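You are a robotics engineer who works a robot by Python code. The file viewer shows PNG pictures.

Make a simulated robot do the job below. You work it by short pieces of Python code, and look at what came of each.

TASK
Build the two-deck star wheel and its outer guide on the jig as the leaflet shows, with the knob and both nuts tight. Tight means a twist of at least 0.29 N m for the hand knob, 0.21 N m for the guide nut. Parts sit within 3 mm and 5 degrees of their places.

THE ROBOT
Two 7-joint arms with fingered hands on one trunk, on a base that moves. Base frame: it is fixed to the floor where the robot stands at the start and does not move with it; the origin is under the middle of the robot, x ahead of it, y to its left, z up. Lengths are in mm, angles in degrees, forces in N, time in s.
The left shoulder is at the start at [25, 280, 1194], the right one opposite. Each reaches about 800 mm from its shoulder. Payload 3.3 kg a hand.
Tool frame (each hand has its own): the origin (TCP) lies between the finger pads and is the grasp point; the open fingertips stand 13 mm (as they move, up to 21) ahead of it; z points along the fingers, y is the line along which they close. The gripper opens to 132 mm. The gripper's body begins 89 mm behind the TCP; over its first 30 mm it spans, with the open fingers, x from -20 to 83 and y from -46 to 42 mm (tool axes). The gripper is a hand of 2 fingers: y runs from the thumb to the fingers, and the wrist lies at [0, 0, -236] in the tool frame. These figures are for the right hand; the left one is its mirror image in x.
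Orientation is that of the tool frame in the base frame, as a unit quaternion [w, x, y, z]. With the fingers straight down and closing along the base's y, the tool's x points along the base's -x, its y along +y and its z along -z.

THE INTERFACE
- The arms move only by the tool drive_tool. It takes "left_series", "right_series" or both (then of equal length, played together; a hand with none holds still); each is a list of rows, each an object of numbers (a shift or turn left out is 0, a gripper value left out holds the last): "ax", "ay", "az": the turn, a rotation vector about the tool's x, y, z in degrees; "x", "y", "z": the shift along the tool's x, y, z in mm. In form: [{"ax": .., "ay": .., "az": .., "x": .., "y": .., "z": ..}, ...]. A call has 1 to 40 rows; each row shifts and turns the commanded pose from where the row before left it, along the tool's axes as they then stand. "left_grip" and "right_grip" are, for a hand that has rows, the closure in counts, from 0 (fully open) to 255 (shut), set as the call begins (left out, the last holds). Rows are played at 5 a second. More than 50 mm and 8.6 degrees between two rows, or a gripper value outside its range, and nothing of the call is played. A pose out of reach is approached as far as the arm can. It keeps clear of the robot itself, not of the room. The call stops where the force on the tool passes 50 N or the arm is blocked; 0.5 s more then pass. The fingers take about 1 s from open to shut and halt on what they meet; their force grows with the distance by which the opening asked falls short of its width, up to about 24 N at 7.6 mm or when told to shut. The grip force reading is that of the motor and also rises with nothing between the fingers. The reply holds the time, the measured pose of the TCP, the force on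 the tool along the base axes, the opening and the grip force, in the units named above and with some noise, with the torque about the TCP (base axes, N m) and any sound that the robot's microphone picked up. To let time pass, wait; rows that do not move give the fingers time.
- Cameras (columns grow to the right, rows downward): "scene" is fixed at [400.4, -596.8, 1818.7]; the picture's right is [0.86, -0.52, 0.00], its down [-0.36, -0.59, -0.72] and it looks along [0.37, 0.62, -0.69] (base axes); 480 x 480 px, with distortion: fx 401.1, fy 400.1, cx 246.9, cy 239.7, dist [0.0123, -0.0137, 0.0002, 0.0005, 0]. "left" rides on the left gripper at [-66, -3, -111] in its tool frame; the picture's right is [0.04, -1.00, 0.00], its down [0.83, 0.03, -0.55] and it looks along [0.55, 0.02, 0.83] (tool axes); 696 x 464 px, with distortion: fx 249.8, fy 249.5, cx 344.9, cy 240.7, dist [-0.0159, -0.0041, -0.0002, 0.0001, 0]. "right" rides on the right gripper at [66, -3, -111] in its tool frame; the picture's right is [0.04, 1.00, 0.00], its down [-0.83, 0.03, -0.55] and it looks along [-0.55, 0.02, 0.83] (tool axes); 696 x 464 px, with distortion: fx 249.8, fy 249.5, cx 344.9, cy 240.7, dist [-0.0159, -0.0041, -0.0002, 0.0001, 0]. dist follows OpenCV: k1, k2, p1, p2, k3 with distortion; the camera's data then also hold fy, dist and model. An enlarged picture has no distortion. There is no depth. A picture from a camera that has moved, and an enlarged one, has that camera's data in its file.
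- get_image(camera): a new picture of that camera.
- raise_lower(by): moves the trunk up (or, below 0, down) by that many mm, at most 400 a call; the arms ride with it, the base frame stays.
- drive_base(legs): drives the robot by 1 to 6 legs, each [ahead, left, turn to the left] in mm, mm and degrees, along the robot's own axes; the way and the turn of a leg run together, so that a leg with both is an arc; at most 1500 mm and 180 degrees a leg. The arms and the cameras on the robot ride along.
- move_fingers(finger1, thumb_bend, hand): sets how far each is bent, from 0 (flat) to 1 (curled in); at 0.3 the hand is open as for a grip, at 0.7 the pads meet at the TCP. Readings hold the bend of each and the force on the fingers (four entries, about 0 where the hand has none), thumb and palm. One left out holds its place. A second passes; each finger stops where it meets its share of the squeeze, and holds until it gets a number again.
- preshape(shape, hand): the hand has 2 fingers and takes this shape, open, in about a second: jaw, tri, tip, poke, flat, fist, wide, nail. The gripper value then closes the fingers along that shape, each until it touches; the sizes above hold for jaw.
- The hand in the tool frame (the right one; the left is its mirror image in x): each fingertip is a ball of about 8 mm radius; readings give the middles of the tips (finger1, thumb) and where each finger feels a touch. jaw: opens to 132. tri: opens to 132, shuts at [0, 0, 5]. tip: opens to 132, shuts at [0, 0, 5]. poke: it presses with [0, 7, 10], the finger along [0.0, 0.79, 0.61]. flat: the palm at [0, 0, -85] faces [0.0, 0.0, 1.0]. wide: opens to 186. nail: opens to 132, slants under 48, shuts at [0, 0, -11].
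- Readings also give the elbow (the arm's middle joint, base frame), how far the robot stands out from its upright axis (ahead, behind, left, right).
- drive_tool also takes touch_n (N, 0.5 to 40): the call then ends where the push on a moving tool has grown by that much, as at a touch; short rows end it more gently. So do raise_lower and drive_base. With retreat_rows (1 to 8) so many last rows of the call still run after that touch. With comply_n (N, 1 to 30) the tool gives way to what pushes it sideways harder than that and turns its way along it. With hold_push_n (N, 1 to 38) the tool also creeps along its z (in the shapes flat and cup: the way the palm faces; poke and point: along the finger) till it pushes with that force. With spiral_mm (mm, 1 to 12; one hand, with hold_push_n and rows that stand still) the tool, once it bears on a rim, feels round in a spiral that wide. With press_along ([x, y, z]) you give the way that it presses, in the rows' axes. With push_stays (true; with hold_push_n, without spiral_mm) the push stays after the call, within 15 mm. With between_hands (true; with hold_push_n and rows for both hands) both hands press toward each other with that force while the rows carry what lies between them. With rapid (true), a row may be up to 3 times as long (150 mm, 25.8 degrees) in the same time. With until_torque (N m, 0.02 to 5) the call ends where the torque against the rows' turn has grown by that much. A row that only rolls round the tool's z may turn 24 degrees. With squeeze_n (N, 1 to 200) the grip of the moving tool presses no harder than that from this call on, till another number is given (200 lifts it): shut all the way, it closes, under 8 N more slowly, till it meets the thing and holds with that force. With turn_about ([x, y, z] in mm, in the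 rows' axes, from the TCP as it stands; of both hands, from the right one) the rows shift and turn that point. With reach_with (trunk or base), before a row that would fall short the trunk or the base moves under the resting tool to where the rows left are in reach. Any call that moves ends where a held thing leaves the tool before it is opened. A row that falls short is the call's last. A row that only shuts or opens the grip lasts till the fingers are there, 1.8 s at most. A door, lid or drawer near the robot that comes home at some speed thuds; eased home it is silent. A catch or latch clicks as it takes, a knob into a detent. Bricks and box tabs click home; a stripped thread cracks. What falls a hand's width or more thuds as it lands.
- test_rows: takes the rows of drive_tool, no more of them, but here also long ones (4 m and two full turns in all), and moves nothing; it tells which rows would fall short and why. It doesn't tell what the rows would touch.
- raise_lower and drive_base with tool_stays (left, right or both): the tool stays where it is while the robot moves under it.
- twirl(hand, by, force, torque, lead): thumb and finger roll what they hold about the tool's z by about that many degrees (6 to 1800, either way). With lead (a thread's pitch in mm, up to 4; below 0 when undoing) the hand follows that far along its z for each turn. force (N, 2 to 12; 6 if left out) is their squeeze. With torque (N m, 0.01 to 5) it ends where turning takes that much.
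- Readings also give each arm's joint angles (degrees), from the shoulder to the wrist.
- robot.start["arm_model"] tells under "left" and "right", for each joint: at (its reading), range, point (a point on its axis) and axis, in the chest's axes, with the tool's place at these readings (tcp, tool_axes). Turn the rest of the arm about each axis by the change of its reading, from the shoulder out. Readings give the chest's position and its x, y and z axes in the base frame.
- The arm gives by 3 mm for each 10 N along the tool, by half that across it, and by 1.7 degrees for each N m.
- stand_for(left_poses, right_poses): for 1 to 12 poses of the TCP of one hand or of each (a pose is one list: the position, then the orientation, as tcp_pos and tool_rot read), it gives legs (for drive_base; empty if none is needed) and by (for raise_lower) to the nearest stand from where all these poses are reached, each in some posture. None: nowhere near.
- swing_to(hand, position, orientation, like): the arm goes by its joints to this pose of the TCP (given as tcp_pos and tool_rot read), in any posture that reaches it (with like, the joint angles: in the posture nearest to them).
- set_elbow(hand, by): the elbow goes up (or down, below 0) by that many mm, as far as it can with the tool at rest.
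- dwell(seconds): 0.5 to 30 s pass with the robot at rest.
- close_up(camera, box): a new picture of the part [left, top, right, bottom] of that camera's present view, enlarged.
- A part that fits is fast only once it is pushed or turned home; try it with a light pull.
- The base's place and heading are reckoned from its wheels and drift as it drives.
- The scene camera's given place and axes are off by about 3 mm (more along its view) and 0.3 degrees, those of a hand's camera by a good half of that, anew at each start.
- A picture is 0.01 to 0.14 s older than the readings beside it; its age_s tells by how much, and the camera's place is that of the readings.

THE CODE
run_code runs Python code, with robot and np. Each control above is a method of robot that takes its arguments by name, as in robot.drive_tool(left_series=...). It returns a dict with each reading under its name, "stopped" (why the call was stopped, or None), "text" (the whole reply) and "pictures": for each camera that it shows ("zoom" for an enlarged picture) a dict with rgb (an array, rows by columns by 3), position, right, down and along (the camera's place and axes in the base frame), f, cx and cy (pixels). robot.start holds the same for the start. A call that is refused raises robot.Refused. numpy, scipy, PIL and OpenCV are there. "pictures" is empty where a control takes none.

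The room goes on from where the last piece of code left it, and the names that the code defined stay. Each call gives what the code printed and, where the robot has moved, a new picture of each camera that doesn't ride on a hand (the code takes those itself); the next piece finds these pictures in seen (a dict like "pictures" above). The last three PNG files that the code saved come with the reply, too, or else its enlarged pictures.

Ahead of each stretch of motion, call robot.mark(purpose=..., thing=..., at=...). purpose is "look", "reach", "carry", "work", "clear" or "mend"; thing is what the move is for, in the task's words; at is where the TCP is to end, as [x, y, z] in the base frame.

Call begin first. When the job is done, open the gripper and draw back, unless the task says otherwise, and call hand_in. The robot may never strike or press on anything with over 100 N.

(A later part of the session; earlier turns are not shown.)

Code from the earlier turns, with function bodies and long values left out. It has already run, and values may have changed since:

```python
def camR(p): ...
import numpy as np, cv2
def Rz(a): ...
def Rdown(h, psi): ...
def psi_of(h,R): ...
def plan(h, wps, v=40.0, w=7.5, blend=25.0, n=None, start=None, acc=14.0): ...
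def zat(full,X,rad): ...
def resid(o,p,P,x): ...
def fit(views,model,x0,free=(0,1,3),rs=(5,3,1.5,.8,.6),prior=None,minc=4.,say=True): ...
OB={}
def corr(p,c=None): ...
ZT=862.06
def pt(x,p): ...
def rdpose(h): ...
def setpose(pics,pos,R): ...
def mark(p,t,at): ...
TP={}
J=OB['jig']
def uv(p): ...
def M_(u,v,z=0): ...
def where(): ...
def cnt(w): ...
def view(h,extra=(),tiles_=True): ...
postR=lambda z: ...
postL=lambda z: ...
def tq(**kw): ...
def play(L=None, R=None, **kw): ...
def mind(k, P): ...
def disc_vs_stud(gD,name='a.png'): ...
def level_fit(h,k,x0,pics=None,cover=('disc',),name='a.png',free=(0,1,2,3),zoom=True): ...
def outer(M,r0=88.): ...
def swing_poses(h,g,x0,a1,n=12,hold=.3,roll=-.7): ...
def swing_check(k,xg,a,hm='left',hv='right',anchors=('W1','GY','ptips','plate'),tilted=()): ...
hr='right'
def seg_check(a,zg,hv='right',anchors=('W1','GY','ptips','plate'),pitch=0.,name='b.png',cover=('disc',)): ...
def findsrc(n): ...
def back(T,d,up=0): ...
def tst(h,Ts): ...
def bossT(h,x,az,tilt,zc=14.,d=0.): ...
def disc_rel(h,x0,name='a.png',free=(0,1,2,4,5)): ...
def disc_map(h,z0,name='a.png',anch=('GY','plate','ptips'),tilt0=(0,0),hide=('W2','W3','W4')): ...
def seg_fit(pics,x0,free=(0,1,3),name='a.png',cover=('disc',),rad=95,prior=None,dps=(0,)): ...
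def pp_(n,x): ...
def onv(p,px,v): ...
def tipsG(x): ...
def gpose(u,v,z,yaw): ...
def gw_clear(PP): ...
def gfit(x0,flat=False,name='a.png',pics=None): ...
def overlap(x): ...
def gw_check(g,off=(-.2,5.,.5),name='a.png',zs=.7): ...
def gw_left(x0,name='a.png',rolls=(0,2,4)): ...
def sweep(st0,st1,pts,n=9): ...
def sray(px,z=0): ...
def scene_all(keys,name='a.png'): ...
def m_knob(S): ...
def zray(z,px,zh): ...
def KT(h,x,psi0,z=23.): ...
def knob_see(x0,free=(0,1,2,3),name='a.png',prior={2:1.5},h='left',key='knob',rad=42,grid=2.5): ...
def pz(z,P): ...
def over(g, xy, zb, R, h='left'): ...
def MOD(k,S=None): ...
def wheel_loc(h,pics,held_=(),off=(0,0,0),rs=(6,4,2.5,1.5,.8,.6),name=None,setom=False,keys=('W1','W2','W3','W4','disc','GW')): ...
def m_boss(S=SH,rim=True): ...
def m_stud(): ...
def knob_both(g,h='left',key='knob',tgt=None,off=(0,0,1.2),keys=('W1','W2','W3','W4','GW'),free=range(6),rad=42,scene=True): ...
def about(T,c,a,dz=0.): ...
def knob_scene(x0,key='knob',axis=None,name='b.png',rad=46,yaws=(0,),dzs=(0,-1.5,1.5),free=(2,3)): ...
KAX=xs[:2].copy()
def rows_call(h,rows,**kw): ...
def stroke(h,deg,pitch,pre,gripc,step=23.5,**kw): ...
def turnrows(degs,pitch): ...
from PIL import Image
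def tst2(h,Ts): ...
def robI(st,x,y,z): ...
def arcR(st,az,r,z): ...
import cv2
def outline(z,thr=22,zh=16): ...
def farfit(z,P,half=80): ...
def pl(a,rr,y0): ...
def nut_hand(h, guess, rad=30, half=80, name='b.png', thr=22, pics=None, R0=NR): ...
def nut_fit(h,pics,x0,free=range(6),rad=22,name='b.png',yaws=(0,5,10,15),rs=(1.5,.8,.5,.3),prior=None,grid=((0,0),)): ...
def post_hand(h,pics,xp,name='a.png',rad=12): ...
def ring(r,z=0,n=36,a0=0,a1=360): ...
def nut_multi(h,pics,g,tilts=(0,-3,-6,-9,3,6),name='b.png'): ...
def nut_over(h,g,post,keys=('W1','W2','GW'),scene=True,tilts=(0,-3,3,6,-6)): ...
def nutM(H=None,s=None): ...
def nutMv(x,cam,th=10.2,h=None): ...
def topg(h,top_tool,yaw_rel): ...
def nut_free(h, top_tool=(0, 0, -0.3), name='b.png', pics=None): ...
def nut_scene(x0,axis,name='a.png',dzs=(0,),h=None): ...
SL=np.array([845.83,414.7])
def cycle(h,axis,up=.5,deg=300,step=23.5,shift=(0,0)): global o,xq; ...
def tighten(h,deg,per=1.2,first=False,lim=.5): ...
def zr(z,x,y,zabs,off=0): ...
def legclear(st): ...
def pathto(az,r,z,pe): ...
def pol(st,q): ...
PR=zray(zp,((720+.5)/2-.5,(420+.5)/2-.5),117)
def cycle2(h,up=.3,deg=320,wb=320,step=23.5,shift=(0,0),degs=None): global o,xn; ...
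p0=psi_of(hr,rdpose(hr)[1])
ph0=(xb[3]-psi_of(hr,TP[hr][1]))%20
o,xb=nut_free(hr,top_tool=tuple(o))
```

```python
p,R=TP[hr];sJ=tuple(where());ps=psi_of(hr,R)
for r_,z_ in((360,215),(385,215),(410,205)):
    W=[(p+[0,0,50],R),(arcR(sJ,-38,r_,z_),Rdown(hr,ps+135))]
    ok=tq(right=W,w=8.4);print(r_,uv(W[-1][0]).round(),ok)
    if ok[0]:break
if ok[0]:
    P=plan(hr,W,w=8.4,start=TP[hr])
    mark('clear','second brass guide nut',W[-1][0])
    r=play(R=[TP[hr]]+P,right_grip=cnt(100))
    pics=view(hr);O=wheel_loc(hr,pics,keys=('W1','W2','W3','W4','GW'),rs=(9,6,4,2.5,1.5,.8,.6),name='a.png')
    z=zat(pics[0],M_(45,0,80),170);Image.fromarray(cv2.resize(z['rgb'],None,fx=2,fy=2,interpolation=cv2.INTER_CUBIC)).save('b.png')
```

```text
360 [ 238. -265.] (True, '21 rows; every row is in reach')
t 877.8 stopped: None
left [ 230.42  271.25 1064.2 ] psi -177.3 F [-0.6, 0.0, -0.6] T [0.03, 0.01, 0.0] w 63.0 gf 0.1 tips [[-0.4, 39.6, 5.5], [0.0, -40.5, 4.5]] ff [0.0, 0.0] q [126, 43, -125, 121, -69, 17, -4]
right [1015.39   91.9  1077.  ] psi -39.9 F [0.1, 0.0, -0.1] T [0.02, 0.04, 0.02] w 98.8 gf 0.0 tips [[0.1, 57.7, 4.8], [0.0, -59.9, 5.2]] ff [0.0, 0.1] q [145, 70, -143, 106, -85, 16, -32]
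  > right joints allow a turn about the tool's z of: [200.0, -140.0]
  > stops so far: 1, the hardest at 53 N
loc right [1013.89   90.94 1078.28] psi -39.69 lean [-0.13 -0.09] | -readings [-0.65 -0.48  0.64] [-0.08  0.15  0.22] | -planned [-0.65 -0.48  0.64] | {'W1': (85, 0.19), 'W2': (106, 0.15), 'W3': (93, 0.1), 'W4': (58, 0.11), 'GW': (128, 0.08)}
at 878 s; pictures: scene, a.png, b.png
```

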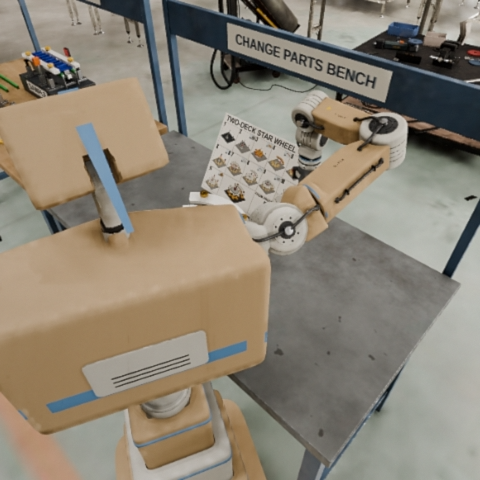

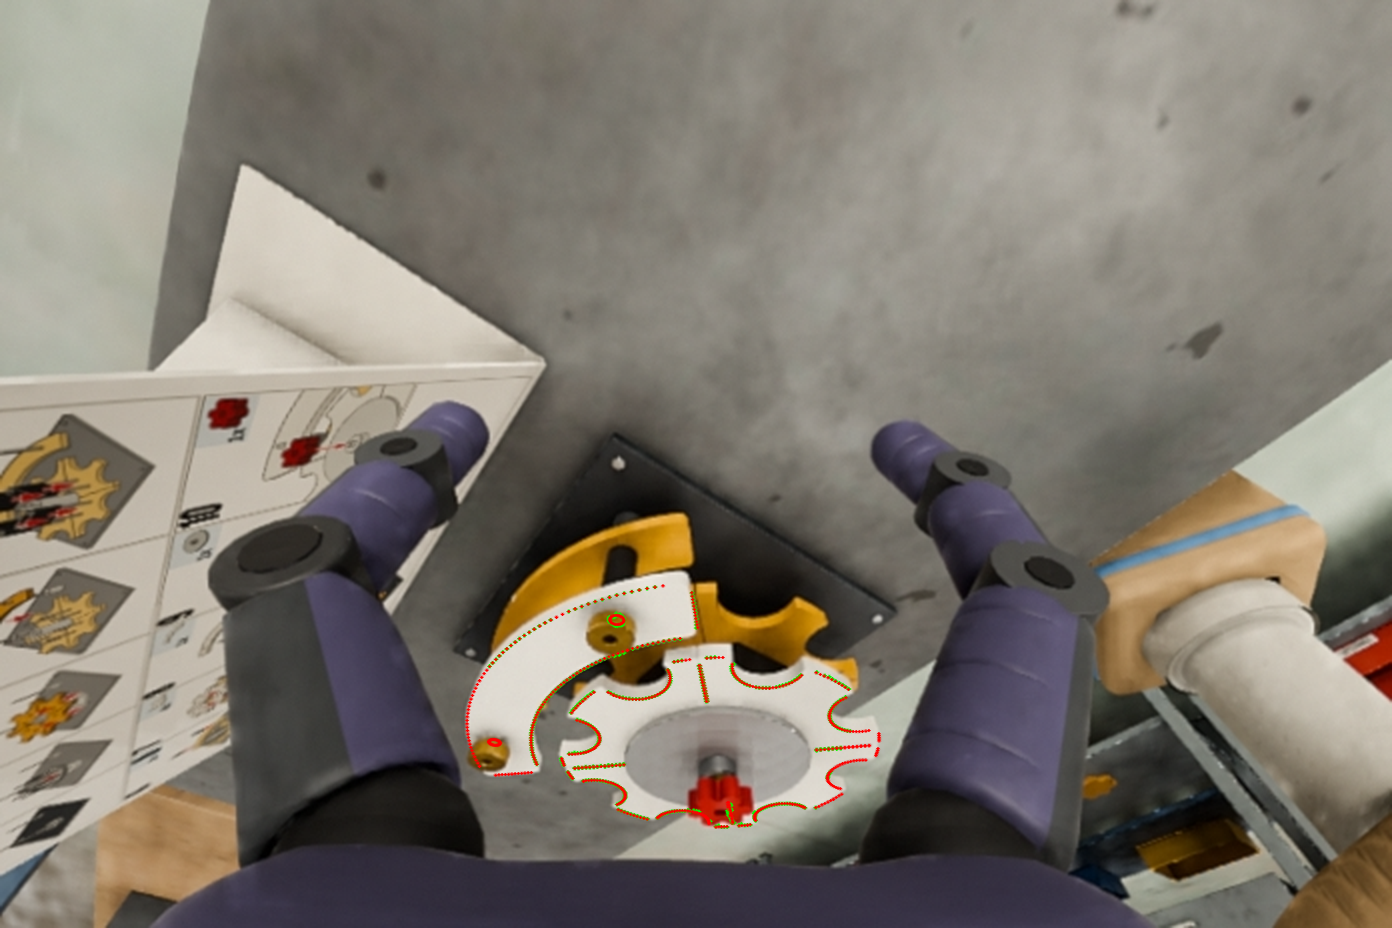

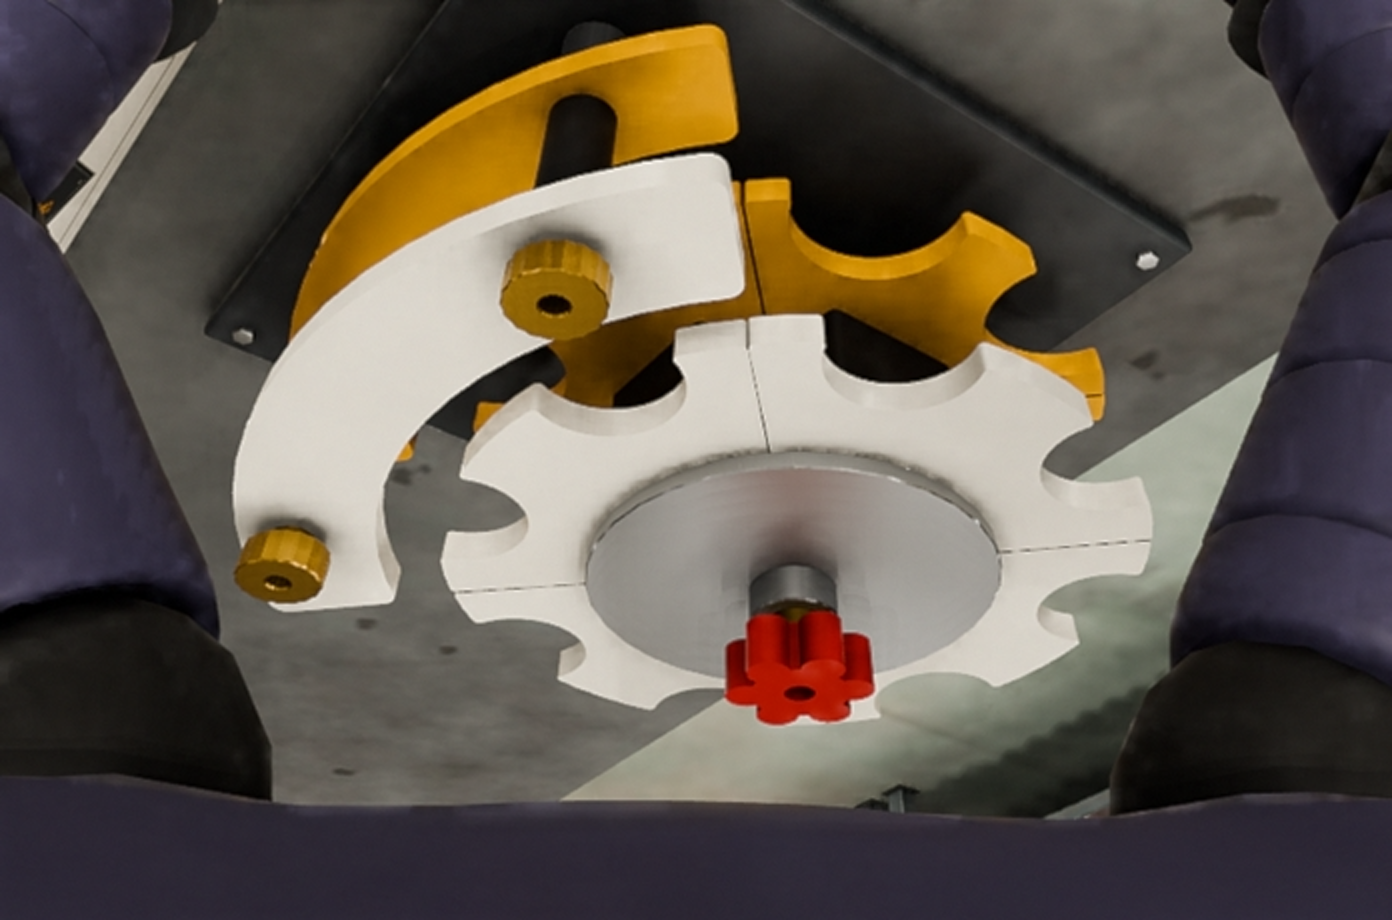

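```python
def zz(P,rad):
    z=zat(pics[0],P,rad);setpose([z],pics[0]['position'],camR(pics[0]));return z
zk=zz(np.r_[KAX,ZT+130],32);zr_=zz(np.r_[PR[:2],ZT+118],26);zl=zz(np.r_[SL,ZT+118],26)
cam=corr(zk)['position']
for nm,z,xy in(('right nut',zr_,np.array([894.3,241.0])),('left nut',zl,np.array([845.9,415.5]))):
    best=None
    for dz in(0,-1,1):
      for yw in(0,5,10,15):
        x=np.r_[xy,ZT+110+dz,yw,0,0];M=nutMv(x,cam);x,O=fit([z],M,x,free=(2,3),rs=(1.,.6,.4),minc=2.,say=False);x,O=fit([z],M,x,free=(0,1,2,3),rs=(.6,.4),minc=2.,prior={0:.5,1:.5},say=False);n=(np.abs(resid(O[0],corr(z),M[0],x))<.15).sum()
        if best is None or n>best[0]:best=(n,x)
    print(nm,'base %.1f'%(best[1][2]-ZT),uv(best[1][:3]).round(1),'inl',best[0])
print([k for k in OB])
for k in('W1','W2','W3','W4','GW','disc'):
    M=MOD(k);x0=OB[k].copy();x,O=fit(pics,M,x0,free=(0,1,3) if k!='disc' else (0,1),rs=(2,1.2,.8,.6),minc=2.,say=False);c=M[0].mean(0)
    print(k,'middle off',(Rz(-J[3])@(pt(x,c)-pt(x0,c)))[:2].round(1),'yaw %.1f'%(x[3]-x0[3]))
f=lambda z:np.rot90(z['rgb'],2)
Image.fromarray(np.vstack([np.hstack([f(zk),f(zr_)]),np.hstack([f(zl),f(zz(M_(45,0,80),170))])])).save('a.png')
z=robot.close_up(camera='scene',box=[195,108,325,238])['pictures']['zoom'];Image.fromarray(z['rgb']).resize((960,960),Image.LANCZOS).save('b.png')
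```

```text
right nut base 111.6 [159.5 -91.6] inl 81
left nut base 113.8 [159.3  85.1] inl 62
['Y1', 'Y2', 'Y3', 'Y4', 'W1', 'W2', 'W3', 'W4', 'GY', 'GW', 'hub', 'jig', 'disc', 'B1', 'B2', 'B3', 'B4', 'T1', 'T2', 'N1', 'N2', 'posts', 'plate', 'knob', 'ptips']
W1 middle off [ 0.4 -0.2] yaw 0.3
W2 middle off [ 0.2 -0.1] yaw -0.2
W3 middle off [ 0.  -0.1] yaw 0.2
W4 middle off [-0.3  0.1] yaw -0.1
GW middle off [-0.  -0.1] yaw -0.1
disc middle off [ 1.6 -0.3] yaw 0.0
at 878 s; pictures: a.png, b.png
```

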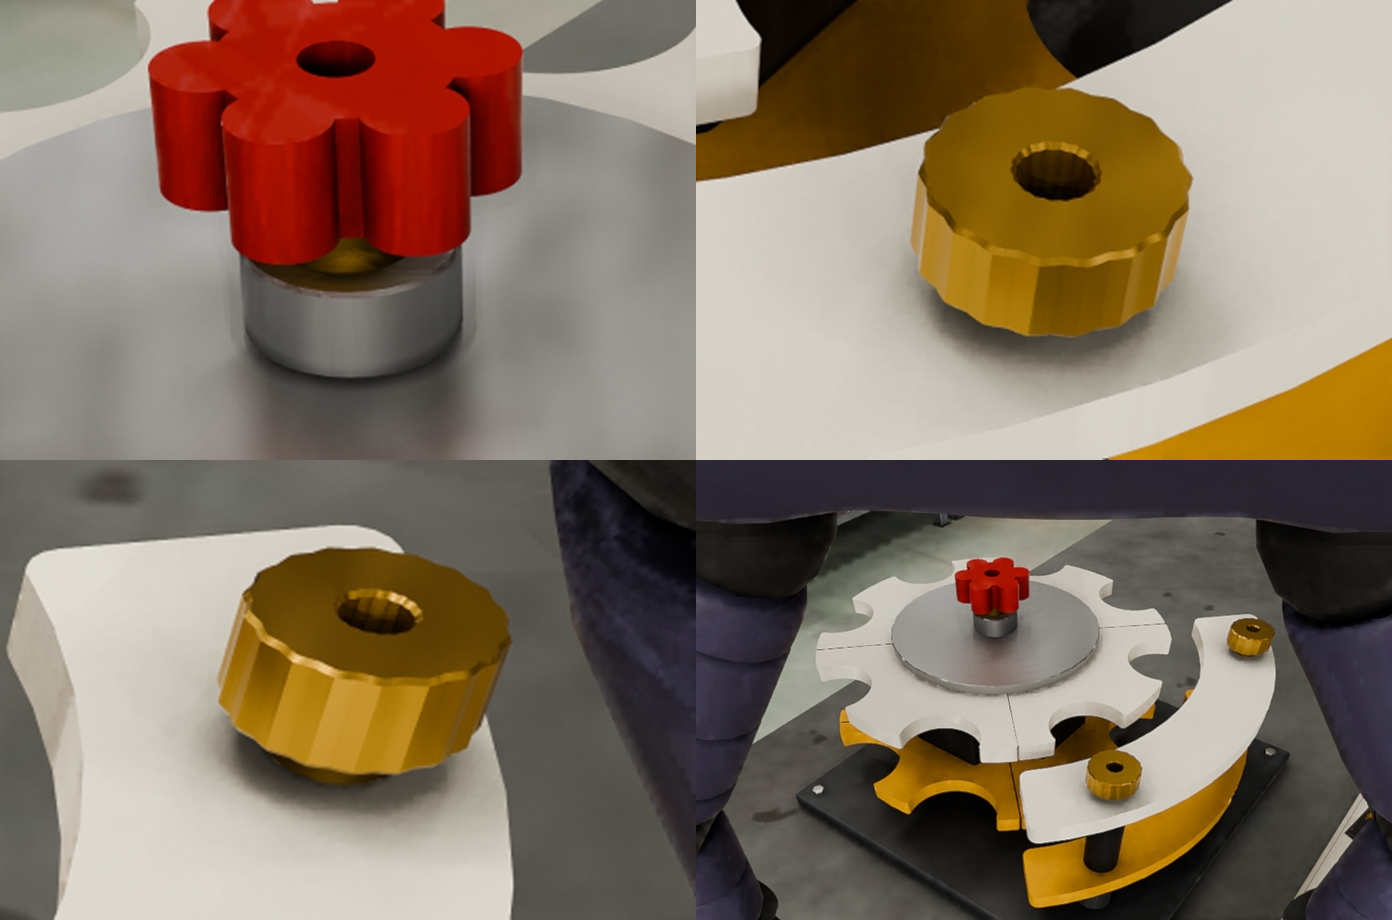

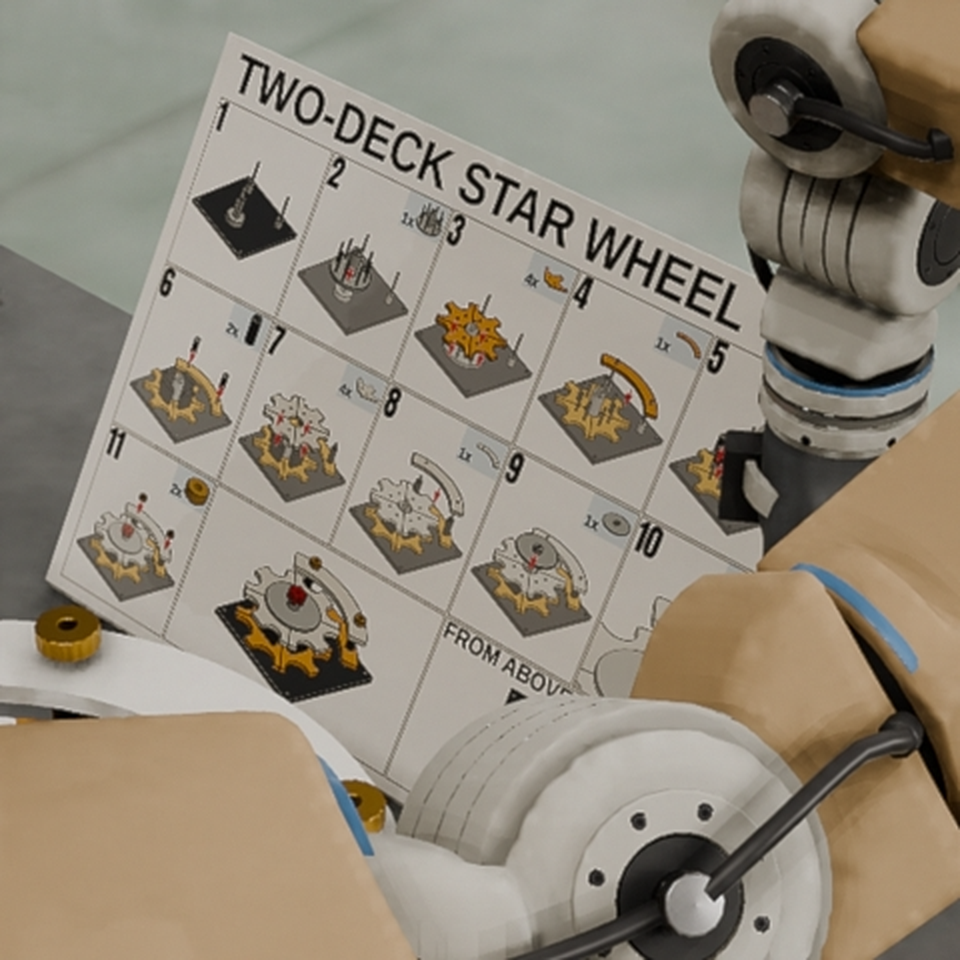

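```python
ims=[]
for nm,z,xy in(('right nut',zr_,np.array([894.4,240.6])),('left nut',zl,np.array([845.9,415.5]))):
    best=None
    for dz in(0,-1,1):
      for yw in(0,5,10,15):
        x=np.r_[xy,ZT+110+dz,yw,0,0];M=nutMv(x,cam);x,O=fit([z],M,x,free=(2,3),rs=(1.,.7,.5),minc=2.,say=False);n=(np.abs(resid(O[0],corr(z),M[0],x))<.4).sum()
        if best is None or n>best[0]:best=(n,x,M)
    print(nm,'hand cam: base %.1f'%(best[1][2]-ZT),'inl',best[0],len(best[2][0]))
xq=nut_scene(np.r_[SL,ZT+110,0,0,0],SL,dzs=(0,),name=None)
SR=postR(110)[:2]+(SL-postL(110)[:2]);xr=nut_scene(np.r_[SR,ZT+110,0,0,0],SR,dzs=(0,-1,1),name='a.png')
```

```text
right nut hand cam: base 110.8 inl 88 100
left nut hand cam: base 110.8 inl 87 100
scene: nut base 110.06 inl 77/100
scene: nut base 110.25 inl 50/100
at 878 s; pictures: a.png
```

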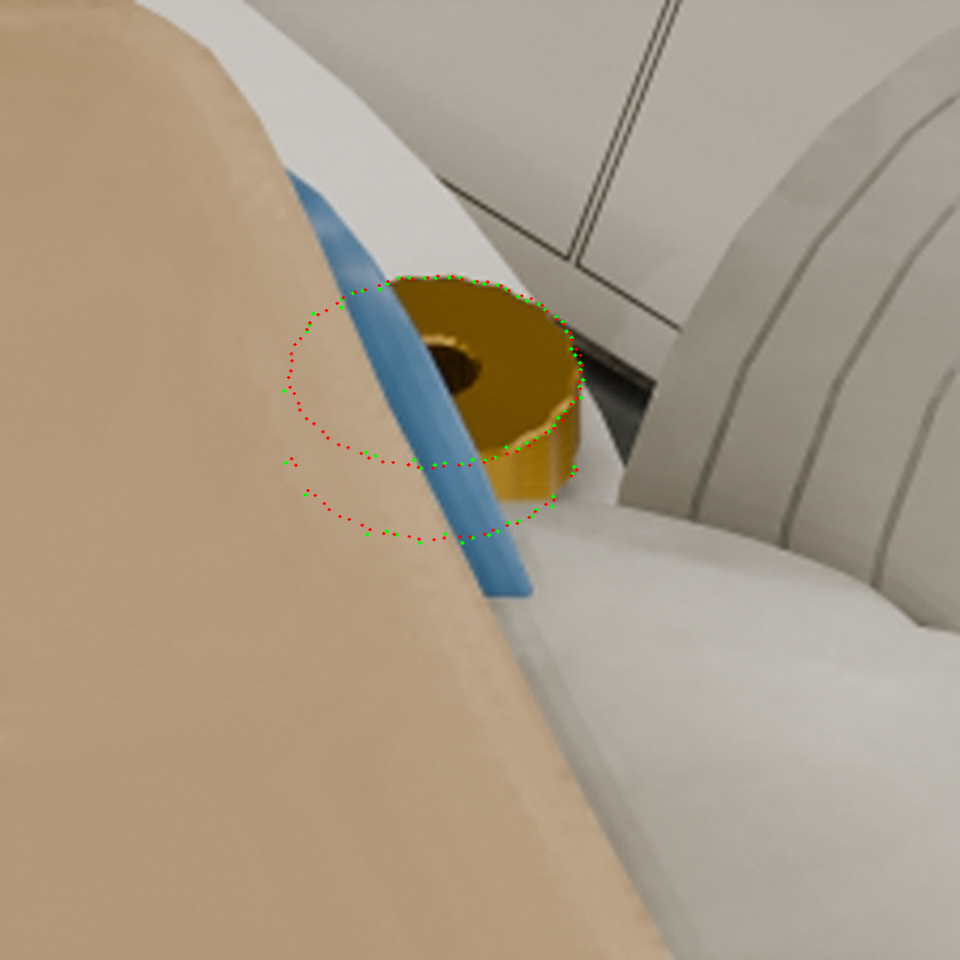

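Request:
hand_in()

```text
Handed in.
```

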